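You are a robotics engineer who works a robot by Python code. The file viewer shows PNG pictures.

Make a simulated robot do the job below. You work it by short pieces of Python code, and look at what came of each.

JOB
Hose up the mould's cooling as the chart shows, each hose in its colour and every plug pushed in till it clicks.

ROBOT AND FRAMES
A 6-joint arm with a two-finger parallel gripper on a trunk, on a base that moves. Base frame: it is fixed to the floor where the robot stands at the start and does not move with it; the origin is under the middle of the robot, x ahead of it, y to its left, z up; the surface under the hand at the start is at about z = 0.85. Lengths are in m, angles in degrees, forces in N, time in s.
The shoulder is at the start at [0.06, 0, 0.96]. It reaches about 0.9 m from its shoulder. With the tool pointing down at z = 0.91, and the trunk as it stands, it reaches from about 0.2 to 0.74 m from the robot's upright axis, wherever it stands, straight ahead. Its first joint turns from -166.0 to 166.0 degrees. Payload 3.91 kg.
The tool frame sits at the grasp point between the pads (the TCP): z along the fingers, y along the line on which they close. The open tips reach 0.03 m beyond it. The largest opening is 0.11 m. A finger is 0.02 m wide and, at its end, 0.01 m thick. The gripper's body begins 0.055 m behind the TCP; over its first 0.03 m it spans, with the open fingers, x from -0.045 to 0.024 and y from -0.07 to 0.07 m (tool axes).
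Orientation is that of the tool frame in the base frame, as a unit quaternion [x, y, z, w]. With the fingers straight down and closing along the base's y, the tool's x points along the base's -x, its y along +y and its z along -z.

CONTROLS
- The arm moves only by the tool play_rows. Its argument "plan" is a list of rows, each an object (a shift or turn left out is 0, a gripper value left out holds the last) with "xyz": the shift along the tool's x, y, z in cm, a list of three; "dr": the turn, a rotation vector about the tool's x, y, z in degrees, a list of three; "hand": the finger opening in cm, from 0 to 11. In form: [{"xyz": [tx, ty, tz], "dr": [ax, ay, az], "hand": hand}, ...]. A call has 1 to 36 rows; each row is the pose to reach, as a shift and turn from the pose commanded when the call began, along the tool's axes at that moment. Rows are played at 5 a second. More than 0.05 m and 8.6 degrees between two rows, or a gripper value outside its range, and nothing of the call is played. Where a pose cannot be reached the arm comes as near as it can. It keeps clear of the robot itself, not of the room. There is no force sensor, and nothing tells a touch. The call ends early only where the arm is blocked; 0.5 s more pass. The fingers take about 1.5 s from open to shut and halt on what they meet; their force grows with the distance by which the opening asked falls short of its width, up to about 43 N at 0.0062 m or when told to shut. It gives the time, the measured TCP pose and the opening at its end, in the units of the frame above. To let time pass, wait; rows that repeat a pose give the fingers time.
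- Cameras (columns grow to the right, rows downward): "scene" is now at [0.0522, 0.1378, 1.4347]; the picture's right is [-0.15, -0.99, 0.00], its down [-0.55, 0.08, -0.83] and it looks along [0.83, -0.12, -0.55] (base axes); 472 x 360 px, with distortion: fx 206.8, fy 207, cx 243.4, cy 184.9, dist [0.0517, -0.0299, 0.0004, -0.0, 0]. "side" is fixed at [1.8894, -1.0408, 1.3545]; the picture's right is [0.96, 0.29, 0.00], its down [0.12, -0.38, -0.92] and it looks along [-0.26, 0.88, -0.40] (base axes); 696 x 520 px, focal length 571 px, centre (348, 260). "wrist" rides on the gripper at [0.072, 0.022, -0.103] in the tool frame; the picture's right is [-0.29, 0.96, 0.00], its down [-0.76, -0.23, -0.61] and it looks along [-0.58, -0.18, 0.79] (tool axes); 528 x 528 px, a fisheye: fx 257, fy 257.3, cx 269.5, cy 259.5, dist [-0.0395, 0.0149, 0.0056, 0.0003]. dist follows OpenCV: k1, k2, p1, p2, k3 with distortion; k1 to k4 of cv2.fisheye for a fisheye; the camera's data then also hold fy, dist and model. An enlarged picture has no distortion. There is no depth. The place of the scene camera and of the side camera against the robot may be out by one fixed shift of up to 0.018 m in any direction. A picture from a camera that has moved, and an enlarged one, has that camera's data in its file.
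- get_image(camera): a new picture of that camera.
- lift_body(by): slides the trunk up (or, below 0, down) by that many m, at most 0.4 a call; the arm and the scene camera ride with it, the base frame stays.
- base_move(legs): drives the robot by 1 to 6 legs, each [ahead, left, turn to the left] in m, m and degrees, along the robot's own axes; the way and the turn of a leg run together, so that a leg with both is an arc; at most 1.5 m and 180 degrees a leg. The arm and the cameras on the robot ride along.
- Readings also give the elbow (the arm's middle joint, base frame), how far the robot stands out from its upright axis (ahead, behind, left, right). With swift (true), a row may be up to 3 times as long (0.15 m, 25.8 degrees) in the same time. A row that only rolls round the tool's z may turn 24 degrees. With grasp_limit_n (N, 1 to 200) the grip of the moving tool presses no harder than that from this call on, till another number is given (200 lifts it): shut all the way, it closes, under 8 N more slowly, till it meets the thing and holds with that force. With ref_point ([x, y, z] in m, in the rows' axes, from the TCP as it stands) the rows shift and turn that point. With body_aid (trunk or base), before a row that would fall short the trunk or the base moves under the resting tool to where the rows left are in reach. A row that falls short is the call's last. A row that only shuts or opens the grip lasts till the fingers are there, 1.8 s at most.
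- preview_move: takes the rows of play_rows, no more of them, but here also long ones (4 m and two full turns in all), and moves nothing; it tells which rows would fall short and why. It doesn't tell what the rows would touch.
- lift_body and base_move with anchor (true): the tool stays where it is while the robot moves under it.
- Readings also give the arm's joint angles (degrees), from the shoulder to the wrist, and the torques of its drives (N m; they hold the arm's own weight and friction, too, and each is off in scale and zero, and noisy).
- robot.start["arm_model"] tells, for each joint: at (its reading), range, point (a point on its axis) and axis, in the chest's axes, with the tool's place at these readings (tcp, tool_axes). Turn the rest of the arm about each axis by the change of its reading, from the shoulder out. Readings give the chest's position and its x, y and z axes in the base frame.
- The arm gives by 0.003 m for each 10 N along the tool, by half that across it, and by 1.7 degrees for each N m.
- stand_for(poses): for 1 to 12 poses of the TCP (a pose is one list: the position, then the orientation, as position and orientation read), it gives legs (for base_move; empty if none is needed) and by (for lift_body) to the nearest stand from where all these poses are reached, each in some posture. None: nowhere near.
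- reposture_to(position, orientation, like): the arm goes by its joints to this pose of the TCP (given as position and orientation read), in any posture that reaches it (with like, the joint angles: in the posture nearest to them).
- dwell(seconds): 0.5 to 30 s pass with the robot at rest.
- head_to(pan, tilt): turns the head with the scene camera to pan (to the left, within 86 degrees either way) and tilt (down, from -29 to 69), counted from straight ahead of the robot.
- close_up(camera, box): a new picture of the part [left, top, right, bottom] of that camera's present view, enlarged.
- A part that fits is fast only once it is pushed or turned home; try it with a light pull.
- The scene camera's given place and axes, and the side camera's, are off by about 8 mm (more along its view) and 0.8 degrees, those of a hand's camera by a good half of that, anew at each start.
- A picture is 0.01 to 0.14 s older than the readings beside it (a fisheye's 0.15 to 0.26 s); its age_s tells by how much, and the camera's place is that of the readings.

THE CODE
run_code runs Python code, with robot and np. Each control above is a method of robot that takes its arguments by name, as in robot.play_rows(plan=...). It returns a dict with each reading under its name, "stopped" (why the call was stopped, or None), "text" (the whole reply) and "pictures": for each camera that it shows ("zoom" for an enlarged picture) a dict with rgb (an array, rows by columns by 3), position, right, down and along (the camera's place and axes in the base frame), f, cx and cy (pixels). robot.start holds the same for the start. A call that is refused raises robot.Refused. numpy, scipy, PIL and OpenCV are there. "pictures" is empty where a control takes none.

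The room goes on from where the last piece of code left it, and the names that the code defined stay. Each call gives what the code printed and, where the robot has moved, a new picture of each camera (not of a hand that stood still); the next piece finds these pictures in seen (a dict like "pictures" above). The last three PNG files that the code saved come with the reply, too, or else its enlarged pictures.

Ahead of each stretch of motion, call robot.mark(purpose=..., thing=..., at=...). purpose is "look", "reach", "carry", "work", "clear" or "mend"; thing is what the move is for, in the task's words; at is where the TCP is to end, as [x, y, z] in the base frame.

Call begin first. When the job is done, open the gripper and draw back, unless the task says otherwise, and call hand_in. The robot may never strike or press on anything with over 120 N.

Request:
begin()

```text
The code runs in /workdir/runs/start0.
time_s: 0.0
position: [0.4492, 0.2222, 1.0001]
orientation: [0.044, 0.999, -0.002, 0.0]
grip_width: 0.1102
joint angles: [-29.6, 24.6, 0.0, 77.2, 0.0, 78.2, 34.7]
joint torques: [0.63, -11.99, 0.41, -6.26, -0.02, 0.05, -0.08]
elbow: [0.1663, 0.0611, 1.3026]
trunk travel left (down, up): [-0.4, 0.19]
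robot x, y, heading: [-0.002, 0.0029, -0.0]
stands out: [0.502, 0.296, 0.296, 0.296]
chest position: [0.0006, 0.0013, 0.9596]
chest axes: [[1.0, 0.0, -0.0005], [0.0, 1.0, -0.0009], [0.0005, 0.0009, 1.0]]
head pan, tilt: [-8.4, 33.4]
at 0 s; pictures: scene, wrist, side
```

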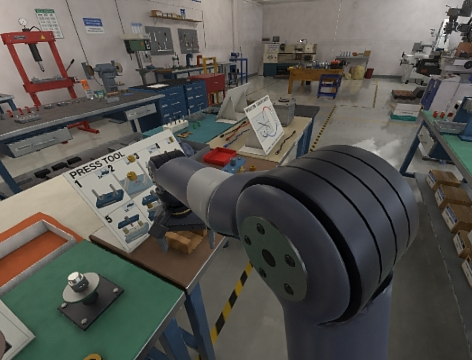

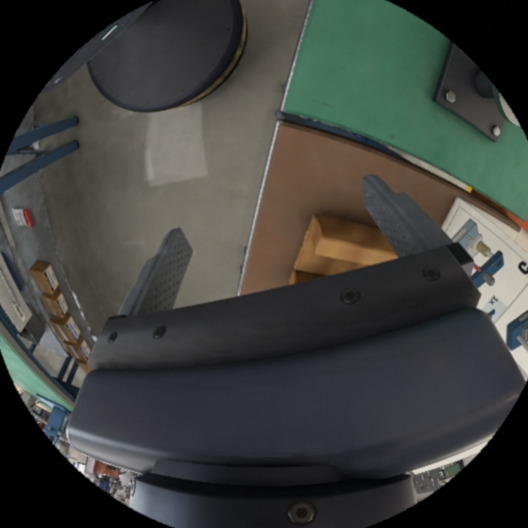

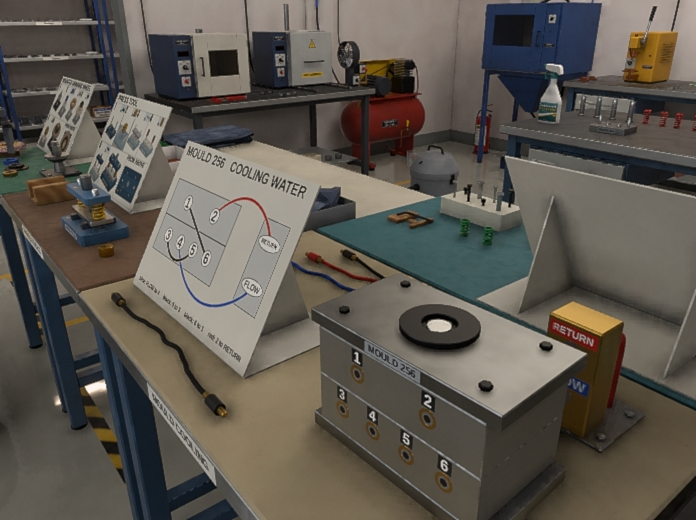

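```python
print(robot.start.keys())
print(robot.start['arm_model'])
from PIL import Image
def sv(im,name):
    Image.fromarray(im).save(name)
r=robot.close_up(camera='side',box=[120,130,340,380]); sv(r['pictures']['zoom']['rgb'],'a.png')
print({k:v for k,v in r['pictures']['zoom'].items() if k!='rgb'}, r['pictures']['zoom']['rgb'].shape)
r=robot.close_up(camera='side',box=[290,240,660,520]); sv(r['pictures']['zoom']['rgb'],'b.png')
r=robot.close_up(camera='scene',box=[180,70,330,190]); sv(r['pictures']['zoom']['rgb'],'c.png')
for c,p in robot.start['pictures'].items(): print(c,{k:v for k,v in p.items() if k!='rgb'})
```

```text
dict_keys(['stopped', 'text', 'time_s', 'position', 'orientation', 'grip_width', 'joint angles', 'joint torques', 'elbow', 'trunk travel left (down, up)', 'robot x, y, heading', 'stands out', 'chest position', 'chest axes', 'head pan, tilt', 'pictures', 'arm_model'])
{'at': [-29.65, 24.59, 0.0, 77.2, 0.0, 78.22, 34.67], 'range': [[-164.0, 164.0], [-84.0, 118.0], [0.0, 0.0], [2.0, 152.0], [-164.0, 164.0], [-115.0, 115.0], [-172.0, 172.0]], 'point': [[0.0596, -0.0007, -0.1654], [0.0595, -0.0009, 0.0002], [0.0989, 0.0215, 0.0995], [0.1672, 0.0602, 0.3438], [0.2534, 0.1093, 0.2926], [0.4478, 0.22, 0.2461], [0.4478, 0.2201, 0.1761]], 'axis': [[0.0005, 0.0009, -1.0], [-0.4947, 0.8691, 0.0005], [0.0, 0.0, 0.0], [-0.4947, 0.8691, 0.0005], [0.8509, 0.4844, -0.2033], [-0.4947, 0.8691, 0.0005], [0.0005, 0.0009, -1.0]], 'slides': [False, False, False, False, False, False, False], 'tcp': [0.4479, 0.2202, 0.0411], 'tool_axes': [[-0.9962, 0.0876, -0.0005], [0.0876, 0.9962, 0.0009], [0.0005, 0.0009, -1.0]]}
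{'position': array([ 1.8894, -1.0408,  1.3545]), 'right': array([0.9575, 0.2883, 0.    ]), 'down': array([ 0.1157, -0.3843, -0.9159]), 'along': array([-0.2641,  0.877 , -0.4013]), 'f': 1188.4, 'cx': 593.4, 'cy': 270.4, 'age_s': 0.021} (520, 696, 3)
scene {'position': array([0.0522, 0.1378, 1.4347]), 'right': array([-0.1452, -0.9894,  0.001 ]), 'down': array([-0.5455,  0.0792, -0.8343]), 'along': array([ 0.8254, -0.1217, -0.5513]), 'f': 206.8, 'cx': 243.4, 'cy': 184.9, 'fy': 207.0, 'dist': array([ 0.0517, -0.0299,  0.0004, -0.    ,  0.    ]), 'model': 'radial', 'age_s': 0.03}
wrist {'position': array([0.3778, 0.2499, 1.1025]), 'right': array([ 3.723e-01,  9.281e-01, -6.000e-04]), 'down': array([ 0.7369, -0.2952,  0.6082]), 'along': array([ 0.5642, -0.2268, -0.7938]), 'f': 257.0, 'cx': 269.5, 'cy': 259.5, 'fy': 257.3, 'dist': array([-0.0395,  0.0149,  0.0056,  0.0003]), 'model': 'fisheye', 'age_s': 0.158}
side {'position': array([ 1.8894, -1.0408,  1.3545]), 'right': array([0.9575, 0.2883, 0.    ]), 'down': array([ 0.1157, -0.3843, -0.9159]), 'along': array([-0.2641,  0.877 , -0.4013]), 'f': 571.3, 'cx': 348.0, 'cy': 260.0, 'age_s': 0.021}
at 0 s; pictures: a.png, b.png, c.png
```

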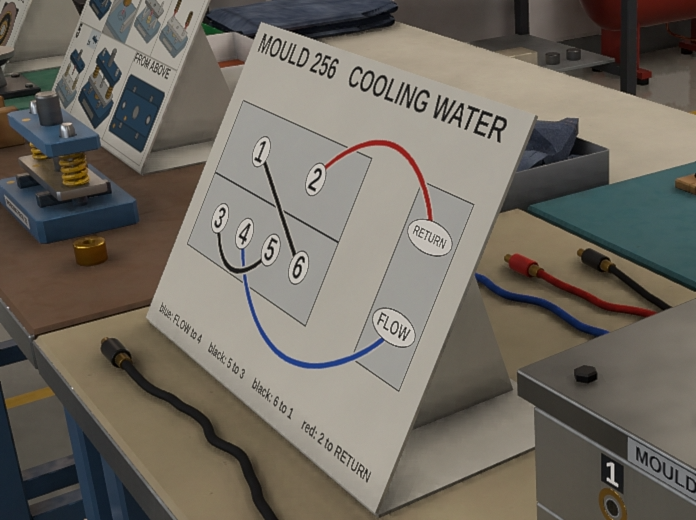

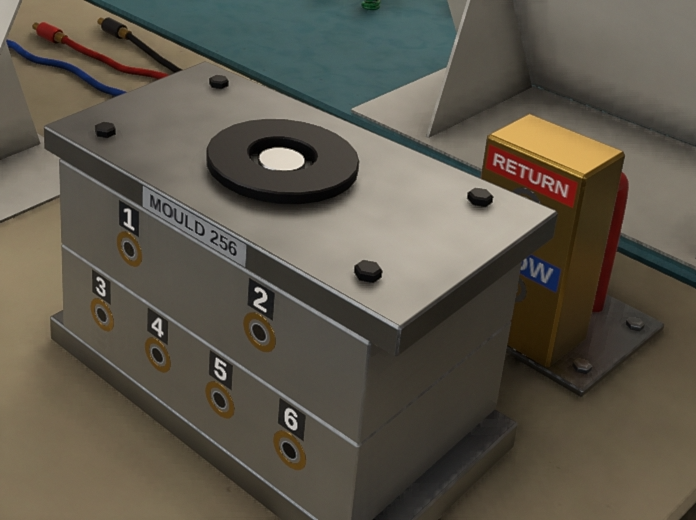

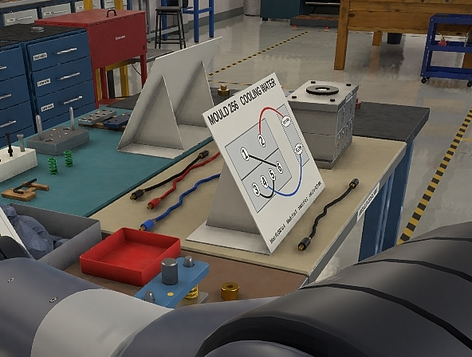

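```python
import cv2
from scipy.spatial.transform import Rotation as Rot
np.set_printoptions(precision=4,suppress=True,linewidth=150)
def ray(p,u,v):
    m=p.get('model',None)
    fx=p['f']; fy=p.get('fy',fx)
    K=np.array([[fx,0,p['cx']],[0,fy,p['cy']],[0,0,1.]])
    if m=='fisheye':
        xd=(u-p['cx'])/fx; yd=(v-p['cy'])/fy; rd=np.hypot(xd,yd); k=p['dist']; th=rd
        for i in range(30):
            f=th*(1+k[0]*th**2+k[1]*th**4+k[2]*th**6+k[3]*th**8)-rd
            df=1+3*k[0]*th**2+5*k[1]*th**4+7*k[2]*th**6+9*k[3]*th**8
            th-=f/df
        s=np.sin(th)/max(rd,1e-9)
        d=np.array([xd*s,yd*s,np.cos(th)])
    elif m=='radial':
        q=cv2.undistortPoints(np.array([[[u,v]]],float),K,np.array(p['dist'],float))[0,0]
        d=np.array([q[0],q[1],1.])
    else:
        d=np.array([(u-p['cx'])/fx,(v-p['cy'])/fy,1.])
    w=d[0]*np.array(p['right'])+d[1]*np.array(p['down'])+d[2]*np.array(p['along'])
    return np.array(p['position'],float),w/np.linalg.norm(w)
def proj(p,X):
    X=np.array(X,float)-p['position']
    c=np.array([X@p['right'],X@p['down'],X@p['along']])
    m=p.get('model',None); fx=p['f']; fy=p.get('fy',fx)
    if m=='fisheye':
        r=np.hypot(c[0],c[1]); th=np.arctan2(r,c[2]); k=p['dist']
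        rd=th*(1+k[0]*th**2+k[1]*th**4+k[2]*th**6+k[3]*th**8)
        return np.array([p['cx']+fx*rd*c[0]/max(r,1e-9),p['cy']+fy*rd*c[1]/max(r,1e-9)])
    x,y=c[0]/c[2],c[1]/c[2]
    if m=='radial':
        k=p['dist']; r2=x*x+y*y; s=1+k[0]*r2+k[1]*r2*r2+k[4]*r2**3
        x,y=x*s+2*k[2]*x*y+k[3]*(r2+2*x*x), y*s+k[2]*(r2+2*y*y)+2*k[3]*x*y
    return np.array([p['cx']+fx*x,p['cy']+fy*y])
def tri(*obs):
    A=np.zeros((3,3));b=np.zeros(3);rs=[]
    for p,u,v in obs:
        o,d=ray(p,u,v); M=np.eye(3)-np.outer(d,d); A+=M;b+=M@o; rs.append((o,M))
    X=np.linalg.solve(A,b)
    return X,np.array([np.linalg.norm(M@(X-o)) for o,M in rs])
def onz(p,u,v,z):
    o,d=ray(p,u,v); return o+d*(z-o[2])/d[2]
def onplane(p,u,v,P,n):
    o,d=ray(p,u,v); return o+d*((np.array(P)-o)@n)/(d@n)
def zoom(cam,box,name=None):
    z=robot.close_up(camera=cam,box=list(map(float,box)))['pictures']['zoom']
    if name: sv(z['rgb'],name)
    return z
S0=robot.start['pictures']['side']
zc=zoom('scene',[180,70,330,190])
za=zoom('side',[120,130,340,380]); zb=zoom('side',[290,240,660,520])
print('chart TL',tri((zc,203,113),(za,262,23)))
print('chart TR',tri((zc,274,72),(za,537,117)))
print('chart BL',tri((zc,270,254),(za,147,319)))
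print('chart BR',tri((zc,324,187),(za,378,514)))
print('hose A plug',tri((zc,305,243),(S0,119,300)),tri((zc,354,183),(S0,216,405)))
print('ring',tri((zc,322,91),(zb,282,152)))
print('red far',tri((zc,204,154),(za,521,265)),tri((zc,154,204),(za,521,265)))
for u,v in [(78,293),(272,520),(300,232),(696,400)]: print(onz(S0,u,v,0.85))
```

```text
chart TL (array([ 1.269 , -0.0499,  1.1301]), array([0.0141, 0.0141]))
chart TR (array([ 1.624 , -0.2769,  1.1335]), array([0.0157, 0.0157]))
chart BL (array([ 1.1963, -0.1834,  0.8658]), array([0.0114, 0.0114]))
chart BR (array([ 1.5513, -0.4127,  0.8723]), array([0.0124, 0.0124]))
hose A plug (array([ 1.2258, -0.2659,  0.8733]), array([0.0102, 0.0102])) (array([ 1.55  , -0.4924,  0.8805]), array([0.012, 0.012]))
ring (array([ 1.8312, -0.4732,  1.0461]), array([0.0128, 0.0128]))
red far (array([ 1.553 , -0.1048,  0.9529]), array([0.029, 0.029])) (array([1.4922, 0.0354, 0.8708]), array([0.0122, 0.0122]))
[ 1.1009 -0.2427  0.85  ]
[ 1.6805 -0.6315  0.85  ]
[1.3937 0.193  0.85  ]
[ 2.1696 -0.2681  0.85  ]
at 0 s; pictures: 005_zoom.png, 006_zoom.png, 007_zoom.png
```

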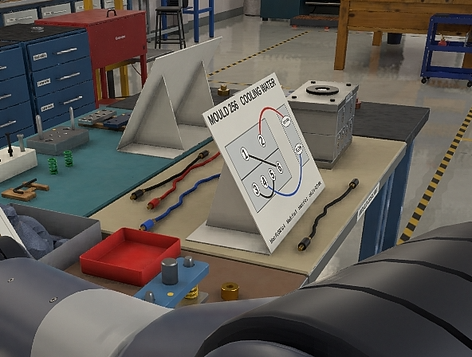

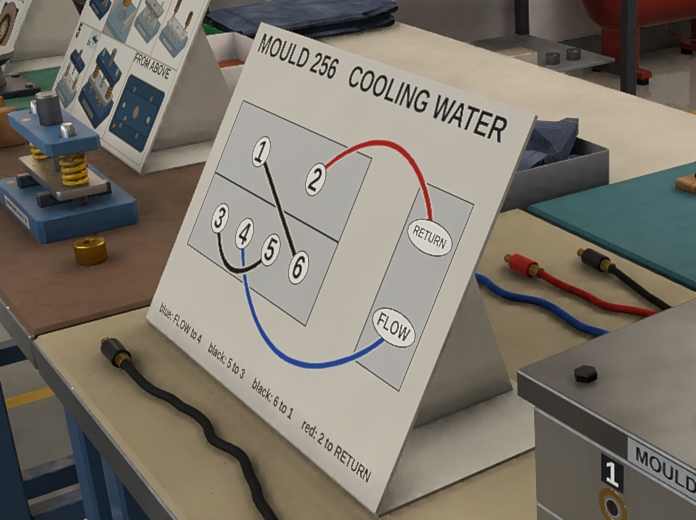

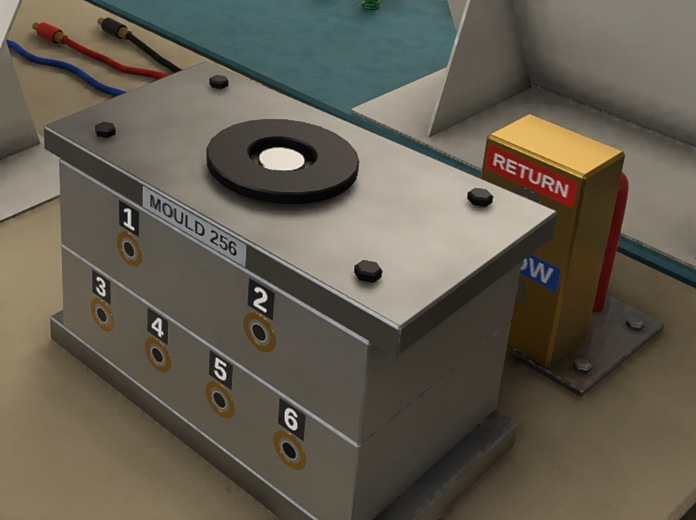

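```python
robot.mark(purpose='look',thing='aisle along the mould bench',at=[0.449,0.222,1.0])
r=robot.head_to(pan=-38,tilt=30)
p=robot.get_image(camera='scene')['pictures']['scene']; P1=p
sv(cv2.resize(p['rgb'],None,fx=2,fy=2,interpolation=cv2.INTER_CUBIC),'a.png')
def topview(p,z,x0,x1,y0,y1,res,O=np.zeros(3),U=np.array([1.,0,0]),V=np.array([0,1.,0])):
    xs=np.arange(x0,x1,res); ys=np.arange(y1,y0,-res)
    XX,YY=np.meshgrid(xs,ys)
    X=O+XX[...,None]*U+YY[...,None]*V+z*np.cross(U,V)-p['position']
    c=np.stack([X@p['right'],X@p['down'],X@p['along']],-1)
    m=p.get('model',None); fx=p['f']; fy=p.get('fy',fx)
    if m=='fisheye':
        r=np.hypot(c[...,0],c[...,1]); th=np.arctan2(r,c[...,2]); k=p['dist']
        rd=th*(1+k[0]*th**2+k[1]*th**4+k[2]*th**6+k[3]*th**8)
        mu=p['cx']+fx*rd*c[...,0]/r; mv=p['cy']+fy*rd*c[...,1]/r
        mu[th>1.3]=-1
    else:
        x,y=c[...,0]/c[...,2],c[...,1]/c[...,2]
        bad=c[...,2]<=0
        if m=='radial':
            k=p['dist']; r2=x*x+y*y; s=1+k[0]*r2+k[1]*r2*r2; bad|=r2>2.5
            x,y=x*s+2*k[2]*x*y+k[3]*(r2+2*x*x), y*s+k[2]*(r2+2*y*y)+2*k[3]*x*y
        mu=p['cx']+fx*x; mv=p['cy']+fy*y; mu[bad]=-1
    return cv2.remap(p['rgb'],mu.astype(np.float32),mv.astype(np.float32),cv2.INTER_CUBIC)
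def grid(im,x0,x1,y0,y1,res,step):
    im=im.copy()
    for x in np.arange(np.ceil(x0/step)*step,x1,step):
        i=int(round((x-x0)/res)); ov=im.copy(); cv2.line(ov,(i,0),(i,im.shape[0]),(0,255,255),1); im=cv2.addWeighted(ov,.35,im,.65,0); cv2.putText(im,'%.2f'%x,(i+2,12),0,.4,(255,255,0),1)
    for y in np.arange(np.ceil(y0/step)*step,y1,step):
        j=int(round((y1-y)/res)); ov=im.copy(); cv2.line(ov,(0,j),(im.shape[1],j),(0,255,255),1); im=cv2.addWeighted(ov,.35,im,.65,0); cv2.putText(im,'%.2f'%y,(2,j-2),0,.4,(255,255,0),1)
    return im
a=np.radians(-33.8); U=np.array([np.cos(a),np.sin(a),0]); N=np.array([-np.sin(a),np.cos(a),0])
sv(grid(topview(S0,0.85,0.8,2.4,0.2,1.2,0.002,U=U,V=N),0.8,2.4,0.2,1.2,0.002,0.1),'b.png')
sv(grid(topview(P1,0.0,0.,4,-2,1.2,0.005,U=U,V=N),0.,4,-2,1.2,0.005,0.5),'c.png')
for nm,uv in dict(FL=(45,128),FR=(398,329),BR=(557,208),BL=(204,62)).items():
    X=onz(zb,*uv,1.02); print(nm,X,X@U,X@N)
```

```text
FL [ 1.67  -0.465  1.02 ] 1.6463944447888872 0.5425716811916147
FR [ 1.9026 -0.6061  1.02  ] 1.9181894501060324 0.5547319128045188
BR [ 1.9845 -0.4703  1.02  ] 1.91073373223789 0.7131301432672609
BL [ 1.7482 -0.3343  1.02  ] 1.638726512014629 0.6947041743102381
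at 1 s; pictures: scene, wrist, side, a.png, b.png, c.png
```

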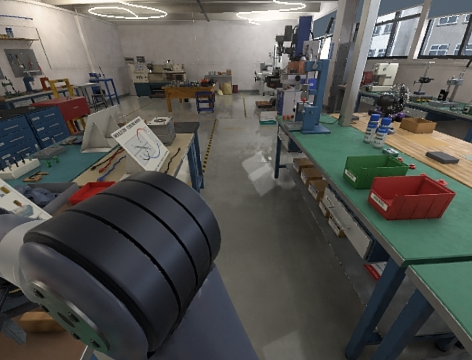

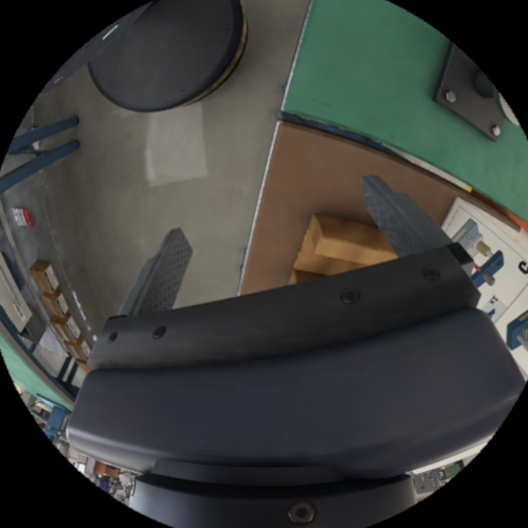

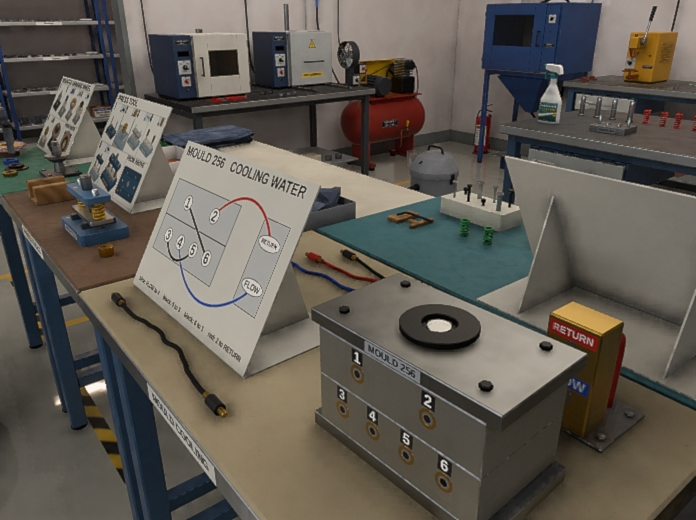

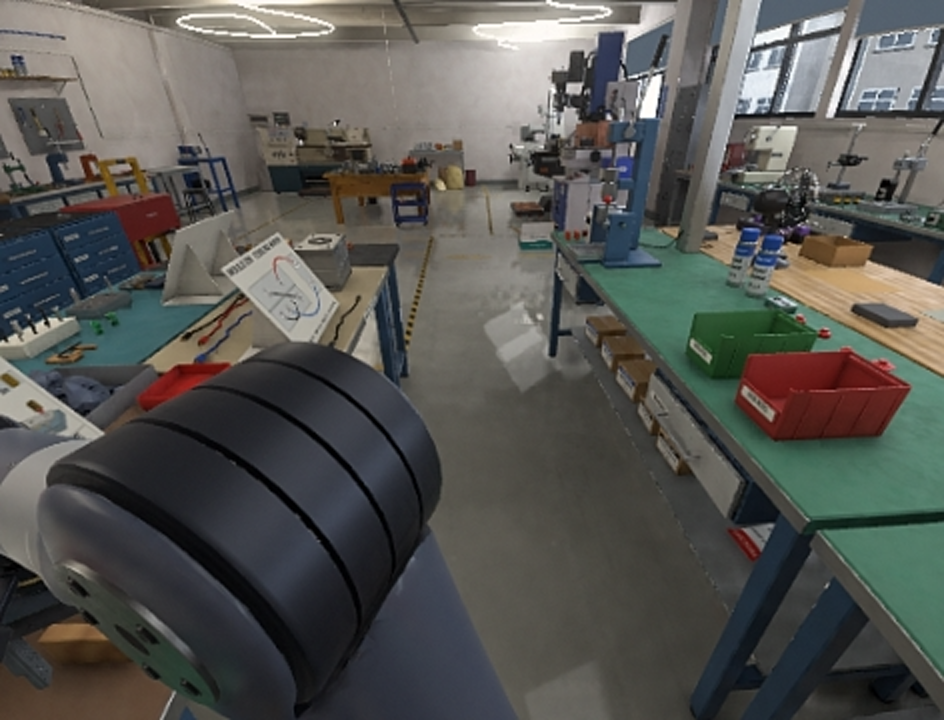

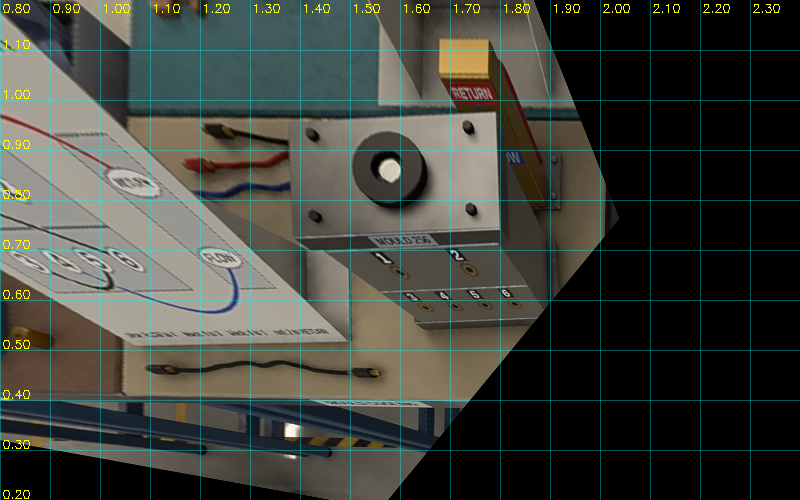

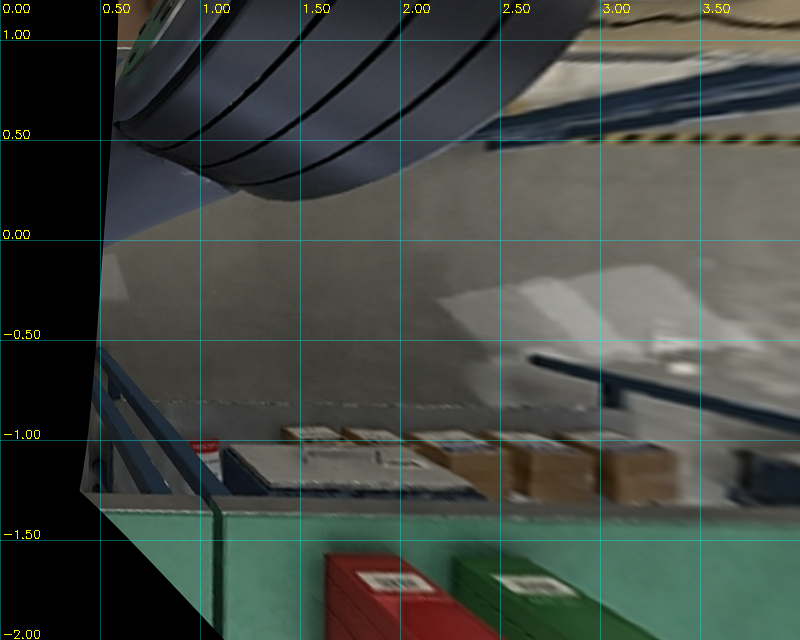

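```python
def B(u,n,z=0.): return u*U+n*N+np.array([0,0,z])
def UN(X): return np.array([X@U,X@N,X[2]])
robot.mark(purpose='reach',thing='mould cooling bench',at=list(np.array([0.449,0.222,1.19])+B(1.55,0)))
r=robot.lift_body(by=0.18); print(r['text'])
r=robot.head_to(pan=0,tilt=30)
P2=robot.get_image(camera='scene')['pictures']['scene']
print(proj(P2,B(1.4,0.7,0.9)))
c=proj(P2,B(1.4,0.7,0.9))
z2=zoom('scene',[c[0]-60,c[1]-50,c[0]+60,c[1]+42],'a.png')
sv(grid(topview(z2,0.86,0.8,2.4,0.2,1.2,0.002,U=U,V=N),0.8,2.4,0.2,1.2,0.002,0.1),'b.png')
```

```text
time_s: 4.1
position: [0.4489, 0.2222, 1.18]
orientation: [0.044, 0.999, -0.002, -0.001]
grip_width: 0.1102
joint angles: [-29.7, 24.6, 0.0, 77.0, 0.0, 78.5, 34.7]
joint torques: [0.37, -12.44, -0.11, -7.0, -0.03, 0.17, -0.04]
elbow: [0.1675, 0.0616, 1.4818]
trunk travel left (down, up): [-0.58, 0.01]
robot x, y, heading: [-0.002, 0.0029, -0.0]
stands out: [0.502, 0.296, 0.296, 0.296]
chest position: [0.0014, 0.0032, 1.1388]
chest axes: [[1.0, 0.0, -0.0005], [0.0, 1.0, -0.0009], [0.0005, 0.0009, 1.0]]
head pan, tilt: [-38.0, 29.9]
[287.0478 169.469 ]
at 6 s; pictures: scene, wrist, side, a.png, b.png
```

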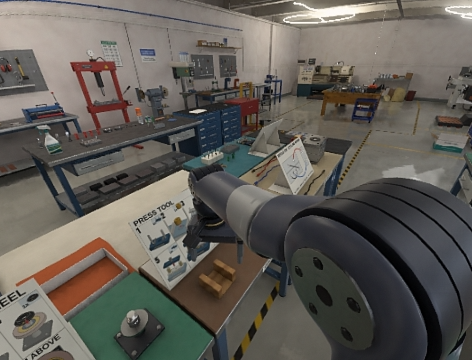

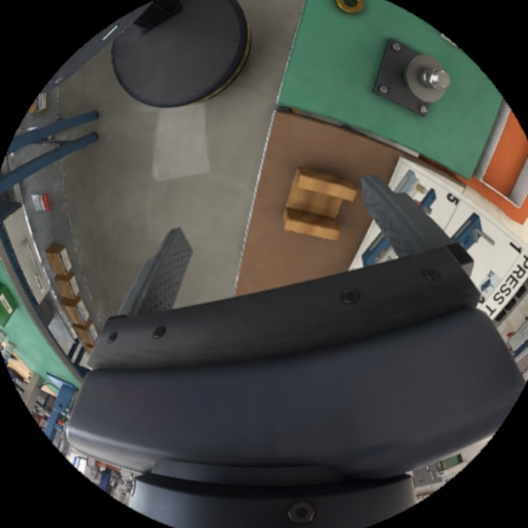

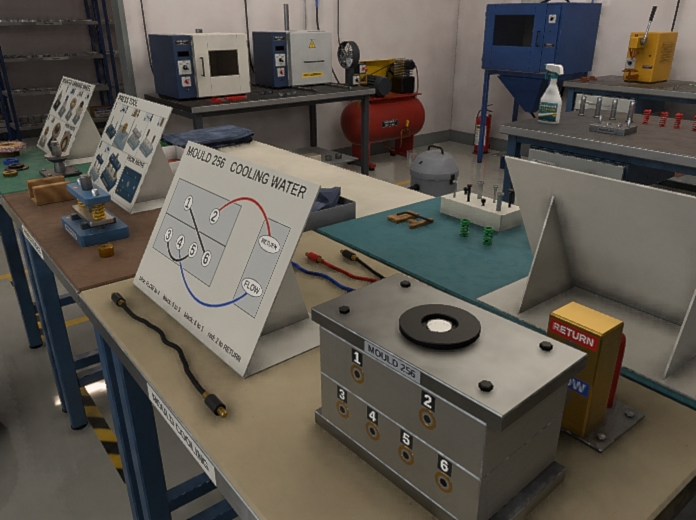

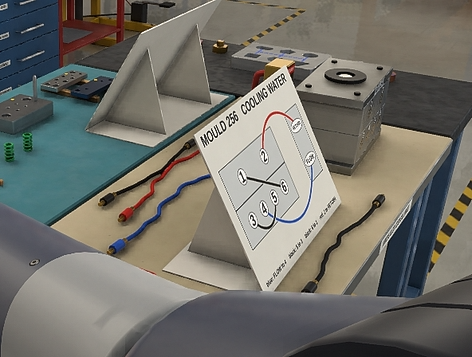

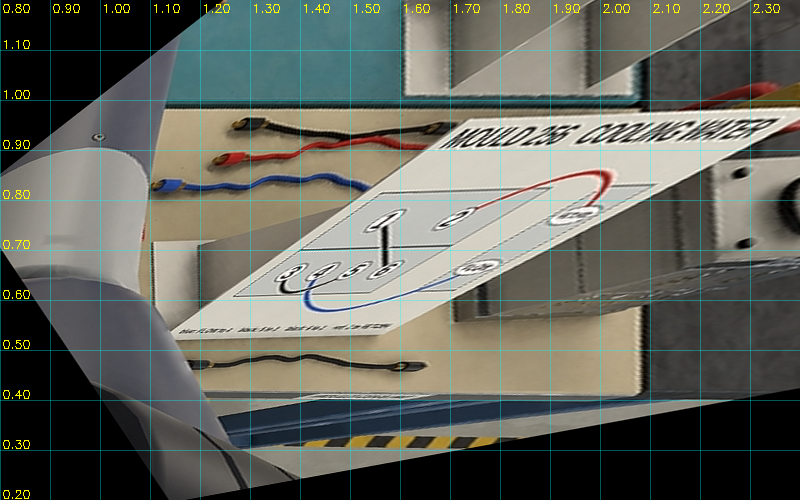

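```python
d=B(1.5,0.0)
d=d/np.linalg.norm(d)*1.499
r=robot.base_move(legs=[[float(d[0]),float(d[1]),0.0]]); print(r['text'])
r=robot.head_to(pan=40,tilt=46)
P3=robot.get_image(camera='scene')['pictures']['scene']
print(UN(P3['position']))
c=proj(P3,B(1.7,0.72,0.9)); print(c)
z3=zoom('scene',[c[0]-100,c[1]-80,c[0]+100,c[1]+72],'a.png')
sv(grid(topview(z3,0.86,1.2,2.2,0.3,1.1,0.001,U=U,V=N),1.2,2.2,0.3,1.1,0.001,0.1),'b.png')
```

```text
time_s: 13.0
position: [1.6954, -0.6143, 1.1816]
orientation: [0.045, 0.999, -0.002, -0.001]
grip_width: 0.1102
joint angles: [-29.7, 24.5, 0.0, 77.1, 0.0, 78.4, 34.7]
joint torques: [0.63, -12.01, 0.06, -6.19, -0.09, 0.02, -0.07]
elbow: [1.4145, -0.7742, 1.4832]
trunk travel left (down, up): [-0.579, 0.011]
robot x, y, heading: [1.245, -0.8338, -0.1]
stands out: [0.502, 0.296, 0.296, 0.296]
chest position: [1.2465, -0.8347, 1.1386]
chest axes: [[1.0, -0.0022, -0.0004], [0.0022, 1.0, -0.001], [0.0004, 0.001, 1.0]]
head pan, tilt: [-0.1, 29.9]
[1.394  0.1908 1.5902]
[276.1406 196.9428]
at 14 s; pictures: scene, wrist, side, a.png, b.png
```

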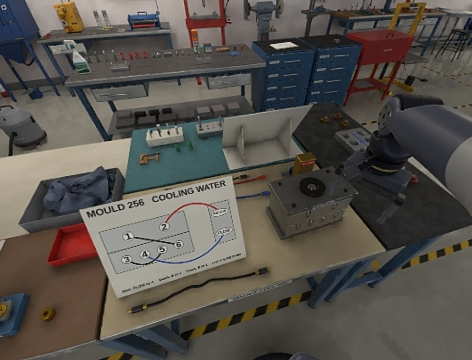

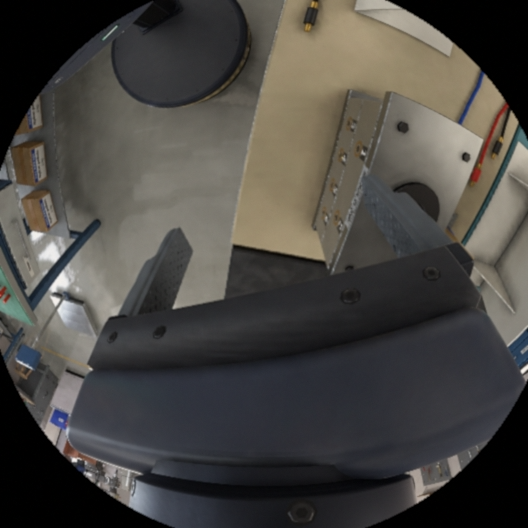

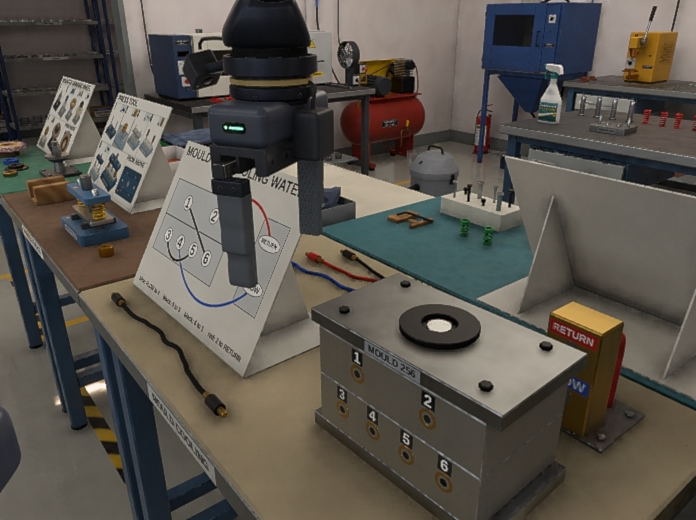

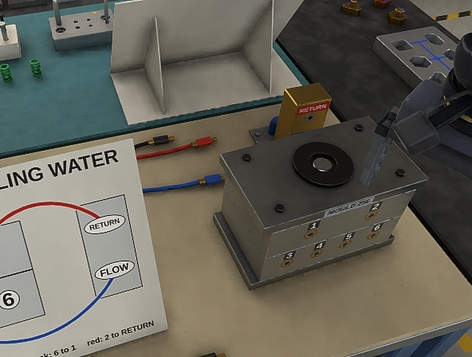

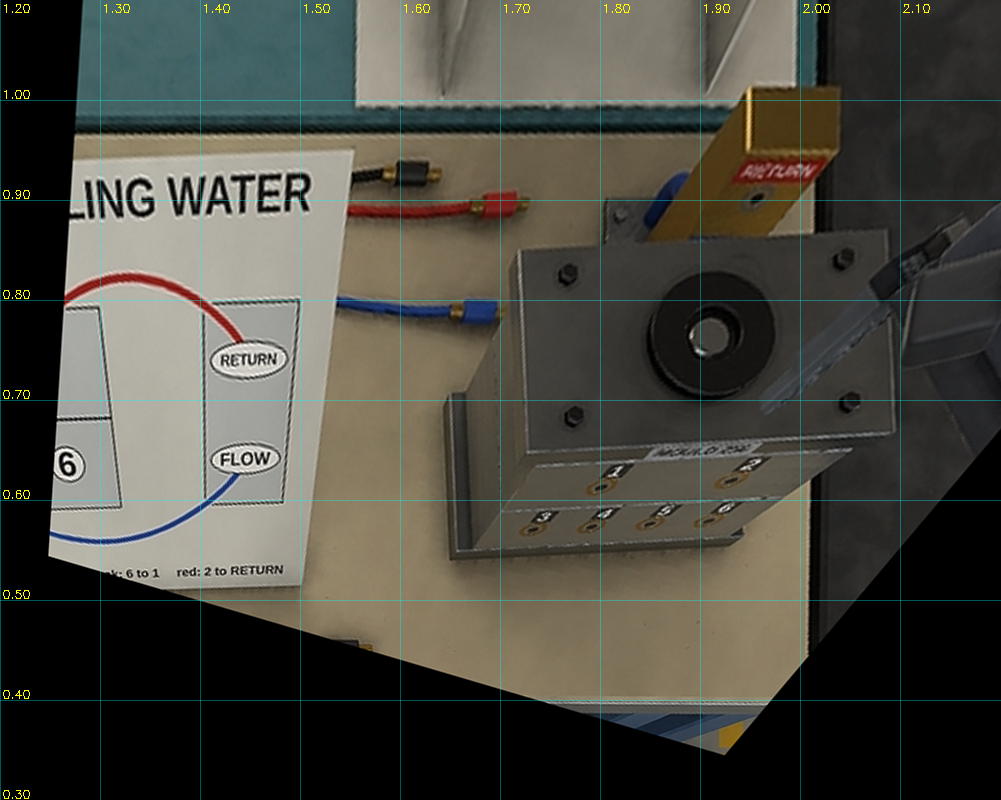

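```python
zs1=zoom('side',[325,335,475,505],'a.png')
zs2=zoom('side',[520,290,660,470],'b.png')
zw1=zoom('wrist',[290,70,420,270],'c.png')
```

```text
at 14 s; pictures: a.png, b.png, c.png
```

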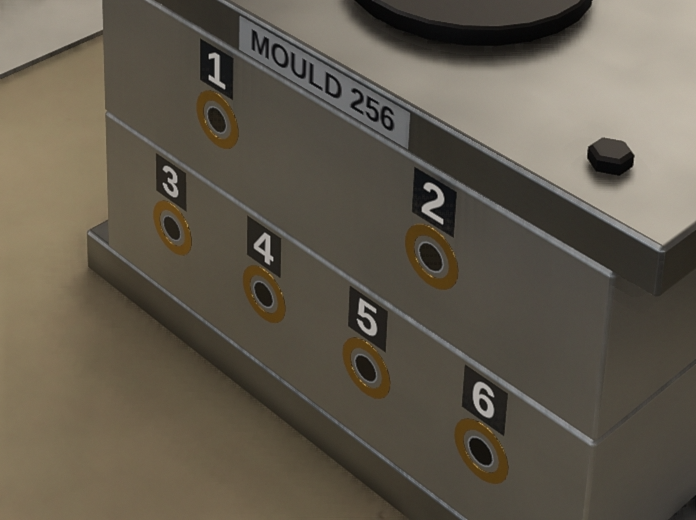

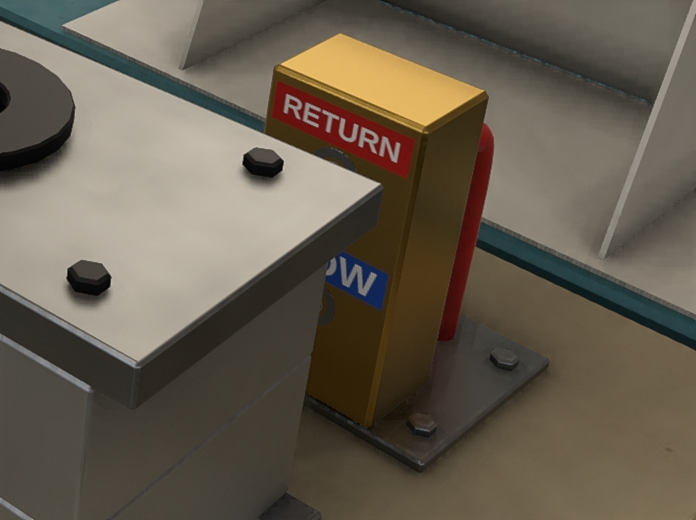

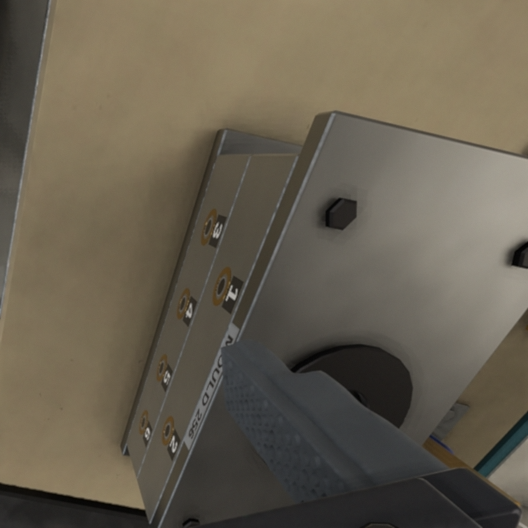

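```python
zc1=zoom('scene',[262,170,362,246],'a.png')
zc2=zoom('scene',[230,145,325,210],'b.png')
zp=zoom('side',[190,380,250,425],'c.png')
```

```text
at 14 s; pictures: a.png, b.png, c.png
```

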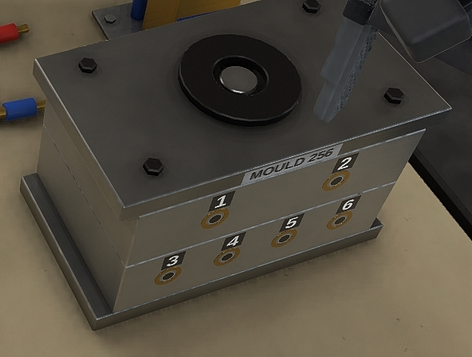

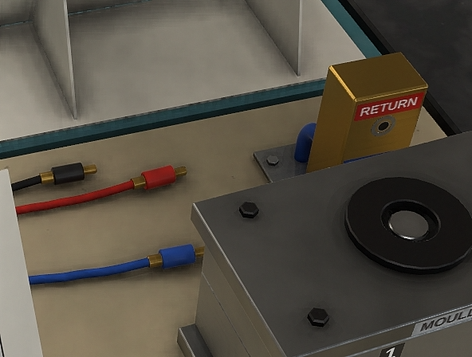

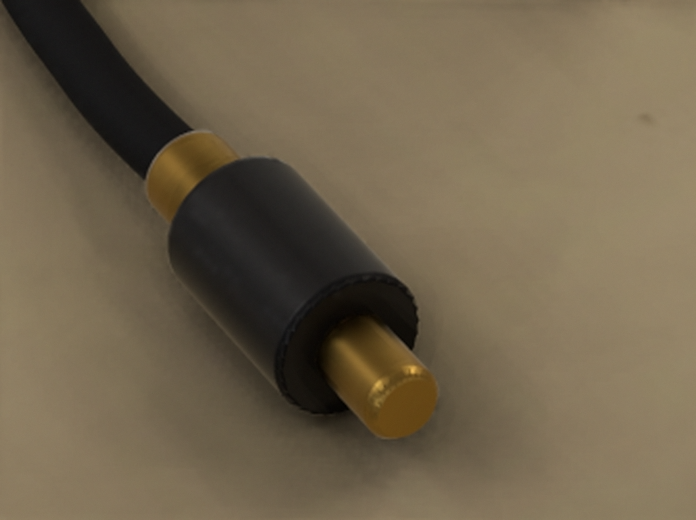

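```python
ps1={1:(217,119),2:(432,257),3:(172,227),4:(264,293),5:(366,368),6:(481,451)}
pc1={1:(215,218),2:(336,180),3:(168,275),4:(227,256),5:(284,238),6:(340,220)}
pw1={1:(221,286),2:(168,434),3:(208,227),4:(183,305),5:(161,369),6:(144,421)}
for k in ps1:
    X,e=tri((zs1,*ps1[k]),(zc1,*pc1[k]),(zw1,*pw1[k])); print(k,UN(X),e)
for k in ps1:
    X,e=tri((zs1,*ps1[k]),(zc1,*pc1[k])); print(k,UN(X),e)
zs3=zoom('side',[170,30,360,300],'a.png')
zw2=zoom('wrist',[140,150,440,350],'b.png')
zw3=zoom('wrist',[430,50,528,220],'c.png')
R3=robot.get_image(camera='wrist'); W3=R3['pictures']['wrist']; print(R3['text'])
```

```text
1 [1.7273 0.5416 0.9732] [0.0052 0.0101 0.0131]
2 [1.8346 0.5476 0.9716] [0.0029 0.012  0.0134]
3 [1.7014 0.5404 0.9085] [0.0055 0.009  0.0125]
4 [1.7545 0.5432 0.9079] [0.0048 0.0102 0.0131]
5 [1.8076 0.5455 0.9067] [0.0041 0.0115 0.014 ]
6 [1.8602 0.5483 0.9056] [0.0038 0.0138 0.0162]
1 [1.7356 0.5426 0.9757] [0.0029 0.0029]
2 [1.8423 0.546  0.978 ] [0.0038 0.0038]
3 [1.7092 0.5417 0.91  ] [0.0025 0.0025]
4 [1.7627 0.5433 0.9114] [0.0028 0.0028]
5 [1.8159 0.5448 0.9122] [0.0031 0.0031]
6 [1.8691 0.5462 0.9139] [0.0035 0.0035]
taken
at 14 s; pictures: a.png, b.png, c.png
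```

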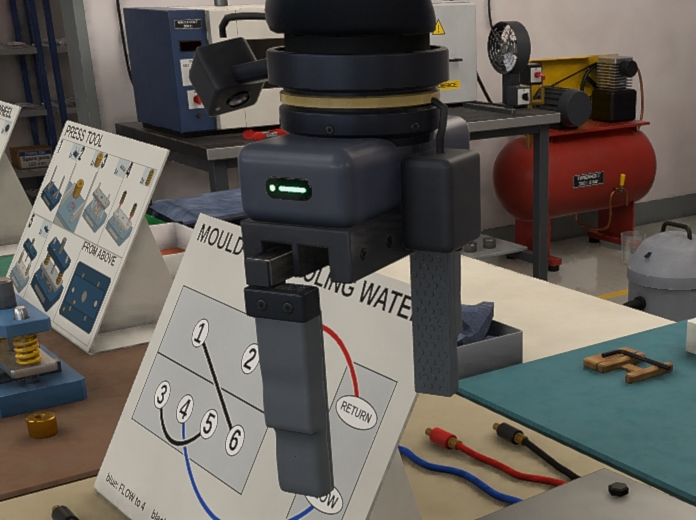

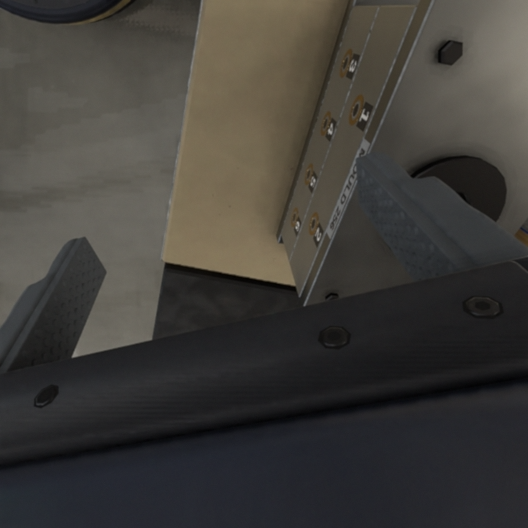

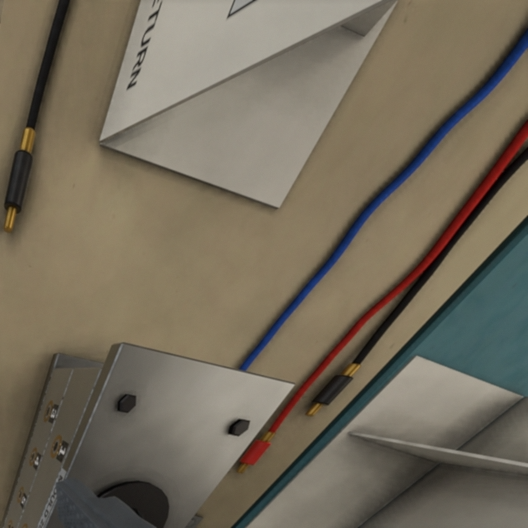

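```python
zu=zoom('scene',[130,190,472,360],'a.png')
zw4=zoom('wrist',[20,0,290,200],'b.png')
zw5=zoom('side',[0,250,300,520],'c.png')
print({k:v for k,v in zw1.items() if k!='rgb'}); print({k:v for k,v in W3.items() if k!='rgb'})
print({k:v for k,v in zc1.items() if k!='rgb'}); print({k:v for k,v in P3.items() if k!='rgb'})
```

```text
{'position': array([ 1.6243, -0.5861,  1.2816]), 'right': array([ 0.3753,  0.9269, -0.0033]), 'down': array([ 0.7369, -0.2962,  0.6077]), 'along': array([ 0.5623, -0.2305, -0.7942]), 'f': 453.8, 'cx': 44.2, 'cy': 506.6, 'age_s': 0.185}
{'position': array([ 1.6243, -0.5861,  1.2816]), 'right': array([ 0.3753,  0.9269, -0.0033]), 'down': array([ 0.7369, -0.2962,  0.6077]), 'along': array([ 0.5623, -0.2305, -0.7942]), 'f': 257.0, 'cx': 269.5, 'cy': 259.5, 'fy': 257.3, 'dist': array([-0.0395,  0.0149,  0.0056,  0.0003]), 'model': 'fisheye', 'age_s': 0.185}
{'position': array([ 1.2645, -0.6169,  1.5902]), 'right': array([ 0.6399, -0.7685,  0.0004]), 'down': array([-0.5522, -0.4602, -0.6952]), 'along': array([ 0.5344,  0.4446, -0.7188]), 'f': 977.1, 'cx': -84.2, 'cy': 70.3, 'age_s': 0.024}
{'position': array([ 1.2645, -0.6169,  1.5902]), 'right': array([ 0.6399, -0.7685,  0.0004]), 'down': array([-0.5522, -0.4602, -0.6952]), 'along': array([ 0.5344,  0.4446, -0.7188]), 'f': 206.8, 'cx': 243.4, 'cy': 184.9, 'fy': 207.0, 'dist': array([ 0.0517, -0.0299,  0.0004, -0.    ,  0.    ]), 'model': 'radial', 'age_s': 0.024}
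at 14 s; pictures: a.png, b.png, c.png
```

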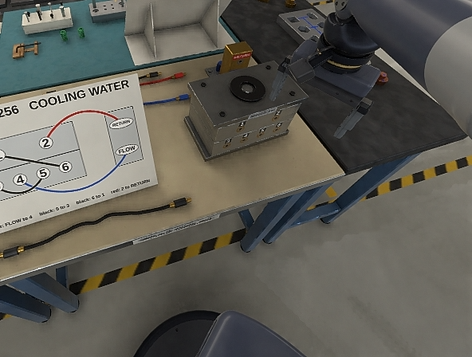

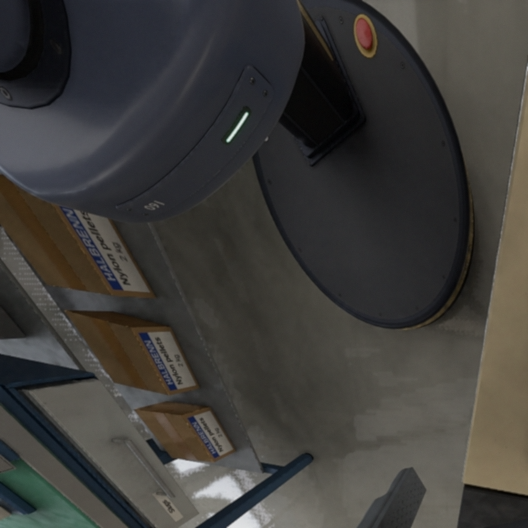

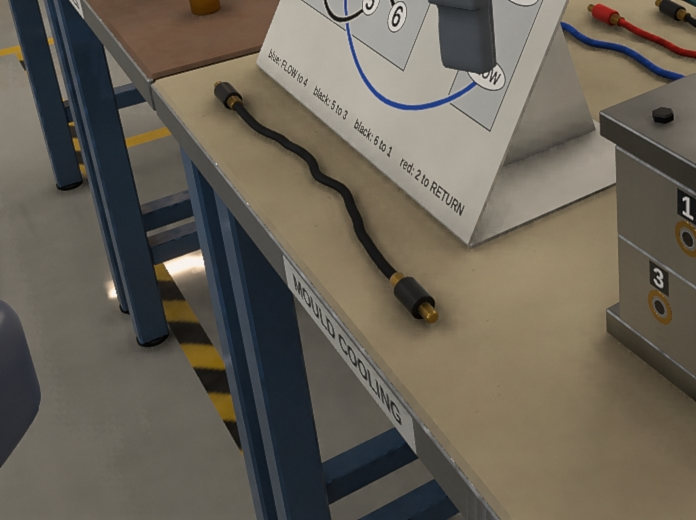

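```python
C=np.array([1.245,-0.8338])
def axd(p,u,v):
    o,d=ray(p,u,v); t=((C-o[:2])@d[:2])/(d[:2]@d[:2]); X=o+t*d
    return np.linalg.norm(X[:2]-C),X-np.r_[C,0]
for uv in [(302,30),(290,100),(255,160),(200,200),(130,222),(60,205),(0,172)]: print('w',uv,axd(zw4,*uv))
for uv in [(5,305),(25,345),(40,400),(25,435),(0,468)]: print('s',uv,axd(zw5,*uv))
print('legs',[UN(onz(zu,*uv,0)) for uv in [(72,310),(45,320),(250,250),(268,243),(325,222)]])
print('legs side',[UN(onz(zw5,*uv,0)) for uv in [(152,343),(125,312),(68,187)]])
for z in (0.1,0.15,0.2,0.25,0.3):
    print(z,[round(np.linalg.norm(onz(zw4,*uv,z)[:2]-C),3) for uv in [(380,327),(465,230),(450,140),(300,270),(262,180),(400,40)]])
print('column',[onz(zw4,*uv,0.2)[:2]-C for uv in [(312,163),(365,120),(325,22)]])
for uv in [(222,312),(200,357),(240,313),(300,345)]:
    print(uv,[ (onz(zu,*uv,z)[:2]-C) for z in (0.8,0.9,1.0)])
```

```text
w (302, 30) (np.float64(0.1145585760323103), array([-0.0363,  0.1086,  0.6049]))
w (290, 100) (np.float64(0.04024031317455947), array([-0.0189,  0.0355,  0.5767]))
w (255, 160) (np.float64(0.05751078170261626), array([ 0.0373, -0.0438,  0.6461]))
w (200, 200) (np.float64(0.13346649063577706), array([ 0.1027, -0.0853,  0.7787]))
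w (130, 222) (np.float64(0.17634802449722886), array([ 0.1463, -0.0985,  0.8934]))
w (60, 205) (np.float64(0.17749495008699742), array([ 0.1475, -0.0987,  0.9462]))
w (0, 172) (np.float64(0.16650155263804564), array([ 0.1359, -0.0962,  0.9688]))
s (5, 305) (np.float64(0.21761052039125514), array([0.1296, 0.1748, 0.9498]))
s (25, 345) (np.float64(0.2214027676538113), array([0.1329, 0.177 , 0.9199]))
s (40, 400) (np.float64(0.22080117773387237), array([0.1324, 0.1767, 0.8785]))
s (25, 435) (np.float64(0.20844112356334787), array([0.1218, 0.1692, 0.8549]))
s (0, 468) (np.float64(0.19150294614798558), array([0.1078, 0.1583, 0.8349]))
legs [array([1.0943, 0.4462, 0.    ]), array([0.9789, 0.4446, 0.    ]), array([1.9698, 0.4351, 0.    ]), array([2.0736, 0.4376, 0.    ]), array([2.4209, 0.441 , 0.    ])]
legs side [array([0.3006, 0.4753, 0.    ]), array([0.1756, 0.4621, 0.    ]), array([-0.3746,  0.4876,  0.    ])]
0.1 [np.float64(0.304), np.float64(0.258), np.float64(0.28), np.float64(0.374), np.float64(0.382), np.float64(0.332)]
0.15 [np.float64(0.296), np.float64(0.264), np.float64(0.275), np.float64(0.347), np.float64(0.348), np.float64(0.314)]
0.2 [np.float64(0.29), np.float64(0.27), np.float64(0.272), np.float64(0.321), np.float64(0.314), np.float64(0.297)]
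0.25 [np.float64(0.284), np.float64(0.276), np.float64(0.27), np.float64(0.295), np.float64(0.28), np.float64(0.282)]
0.3 [np.float64(0.28), np.float64(0.283), np.float64(0.269), np.float64(0.271), np.float64(0.247), np.float64(0.268)]
column [array([-0.1392, -0.1052]), array([-0.1371,  0.0792]), array([-0.2718,  0.082 ])]
(222, 312) [array([0.1742, 0.1502]), array([0.1546, 0.1587]), array([0.1351, 0.1671])]
(200, 357) [array([0.0835, 0.1479]), array([0.0754, 0.1566]), array([0.0673, 0.1653])]
(240, 313) [array([0.1979, 0.1191]), array([0.1753, 0.1315]), array([0.1527, 0.1439])]
(300, 345) [array([ 0.2302, -0.0004]), array([0.2035, 0.0271]), array([0.1769, 0.0546])]
at 14 s; pictures: none, as the robot has not moved
```

```python
from scipy.optimize import least_squares
def state():
    return robot.last if hasattr(robot,'last') else None
def TR(r): return np.array(r['position'],float),Rot.from_quat(r['orientation']).as_matrix()
# the wrist camera's given pose is the most exact reading of the tool's pose
W0=robot.start['pictures']['wrist']; p0,R0=TR(robot.start)
def CM(p): return np.array([p['right'],p['down'],p['along']]).T
print(R0.T@(W0['position']-p0), R0.T@CM(W0))
p3,Rt3=TR(r) if False else (np.array([1.6954,-0.6143,1.1816]),Rot.from_quat([0.045,0.999,-0.002,-0.001]).as_matrix())
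print(Rt3.T@(W3['position']-p3), Rt3.T@CM(W3))
for nm,t in dict(a=(.01,.055,.03),b=(-.01,.055,.03),c=(.01,-.065,.03),d=(-.01,-.065,.03),e=(.01,-.055,.03),f=(-.01,-.055,.03)).items():
    X=p3+Rt3@np.array(t); print(nm,t,proj(zs3,X),proj(zw2,X))
zf1=zoom('side',[215,200,335,295],'a.png')
zf2=zoom('wrist',[150,210,220,290],'b.png')
zf3=zoom('wrist',[345,160,425,250],'c.png')
```

```text
[ 0.0735  0.0209 -0.1025] [[-0.2893 -0.7601 -0.5818]
 [ 0.9572 -0.2317 -0.1731]
 [-0.0032 -0.6071  0.7946]]
[ 0.0735  0.0213 -0.1   ] [[-0.2904 -0.7594 -0.5822]
 [ 0.9569 -0.2312 -0.1758]
 [-0.0011 -0.6081  0.7939]]
a (0.01, 0.055, 0.03) [405.8591 399.0082] [350.9656 180.7021]
b (-0.01, 0.055, 0.03) [441.7097 404.5218] [354.4567 226.1927]
c (0.01, -0.065, 0.03) [274.5561 496.1599] [ 67.9814 258.6324]
d (-0.01, -0.065, 0.03) [316.5839 504.4113] [ 90.7665 292.9414]
e (0.01, -0.055, 0.03) [287.7101 486.4272] [ 88.5943 252.9559]
f (-0.01, -0.055, 0.03) [329.1507 494.3791] [110.169 288.03 ]
at 14 s; pictures: a.png, b.png, c.png
```

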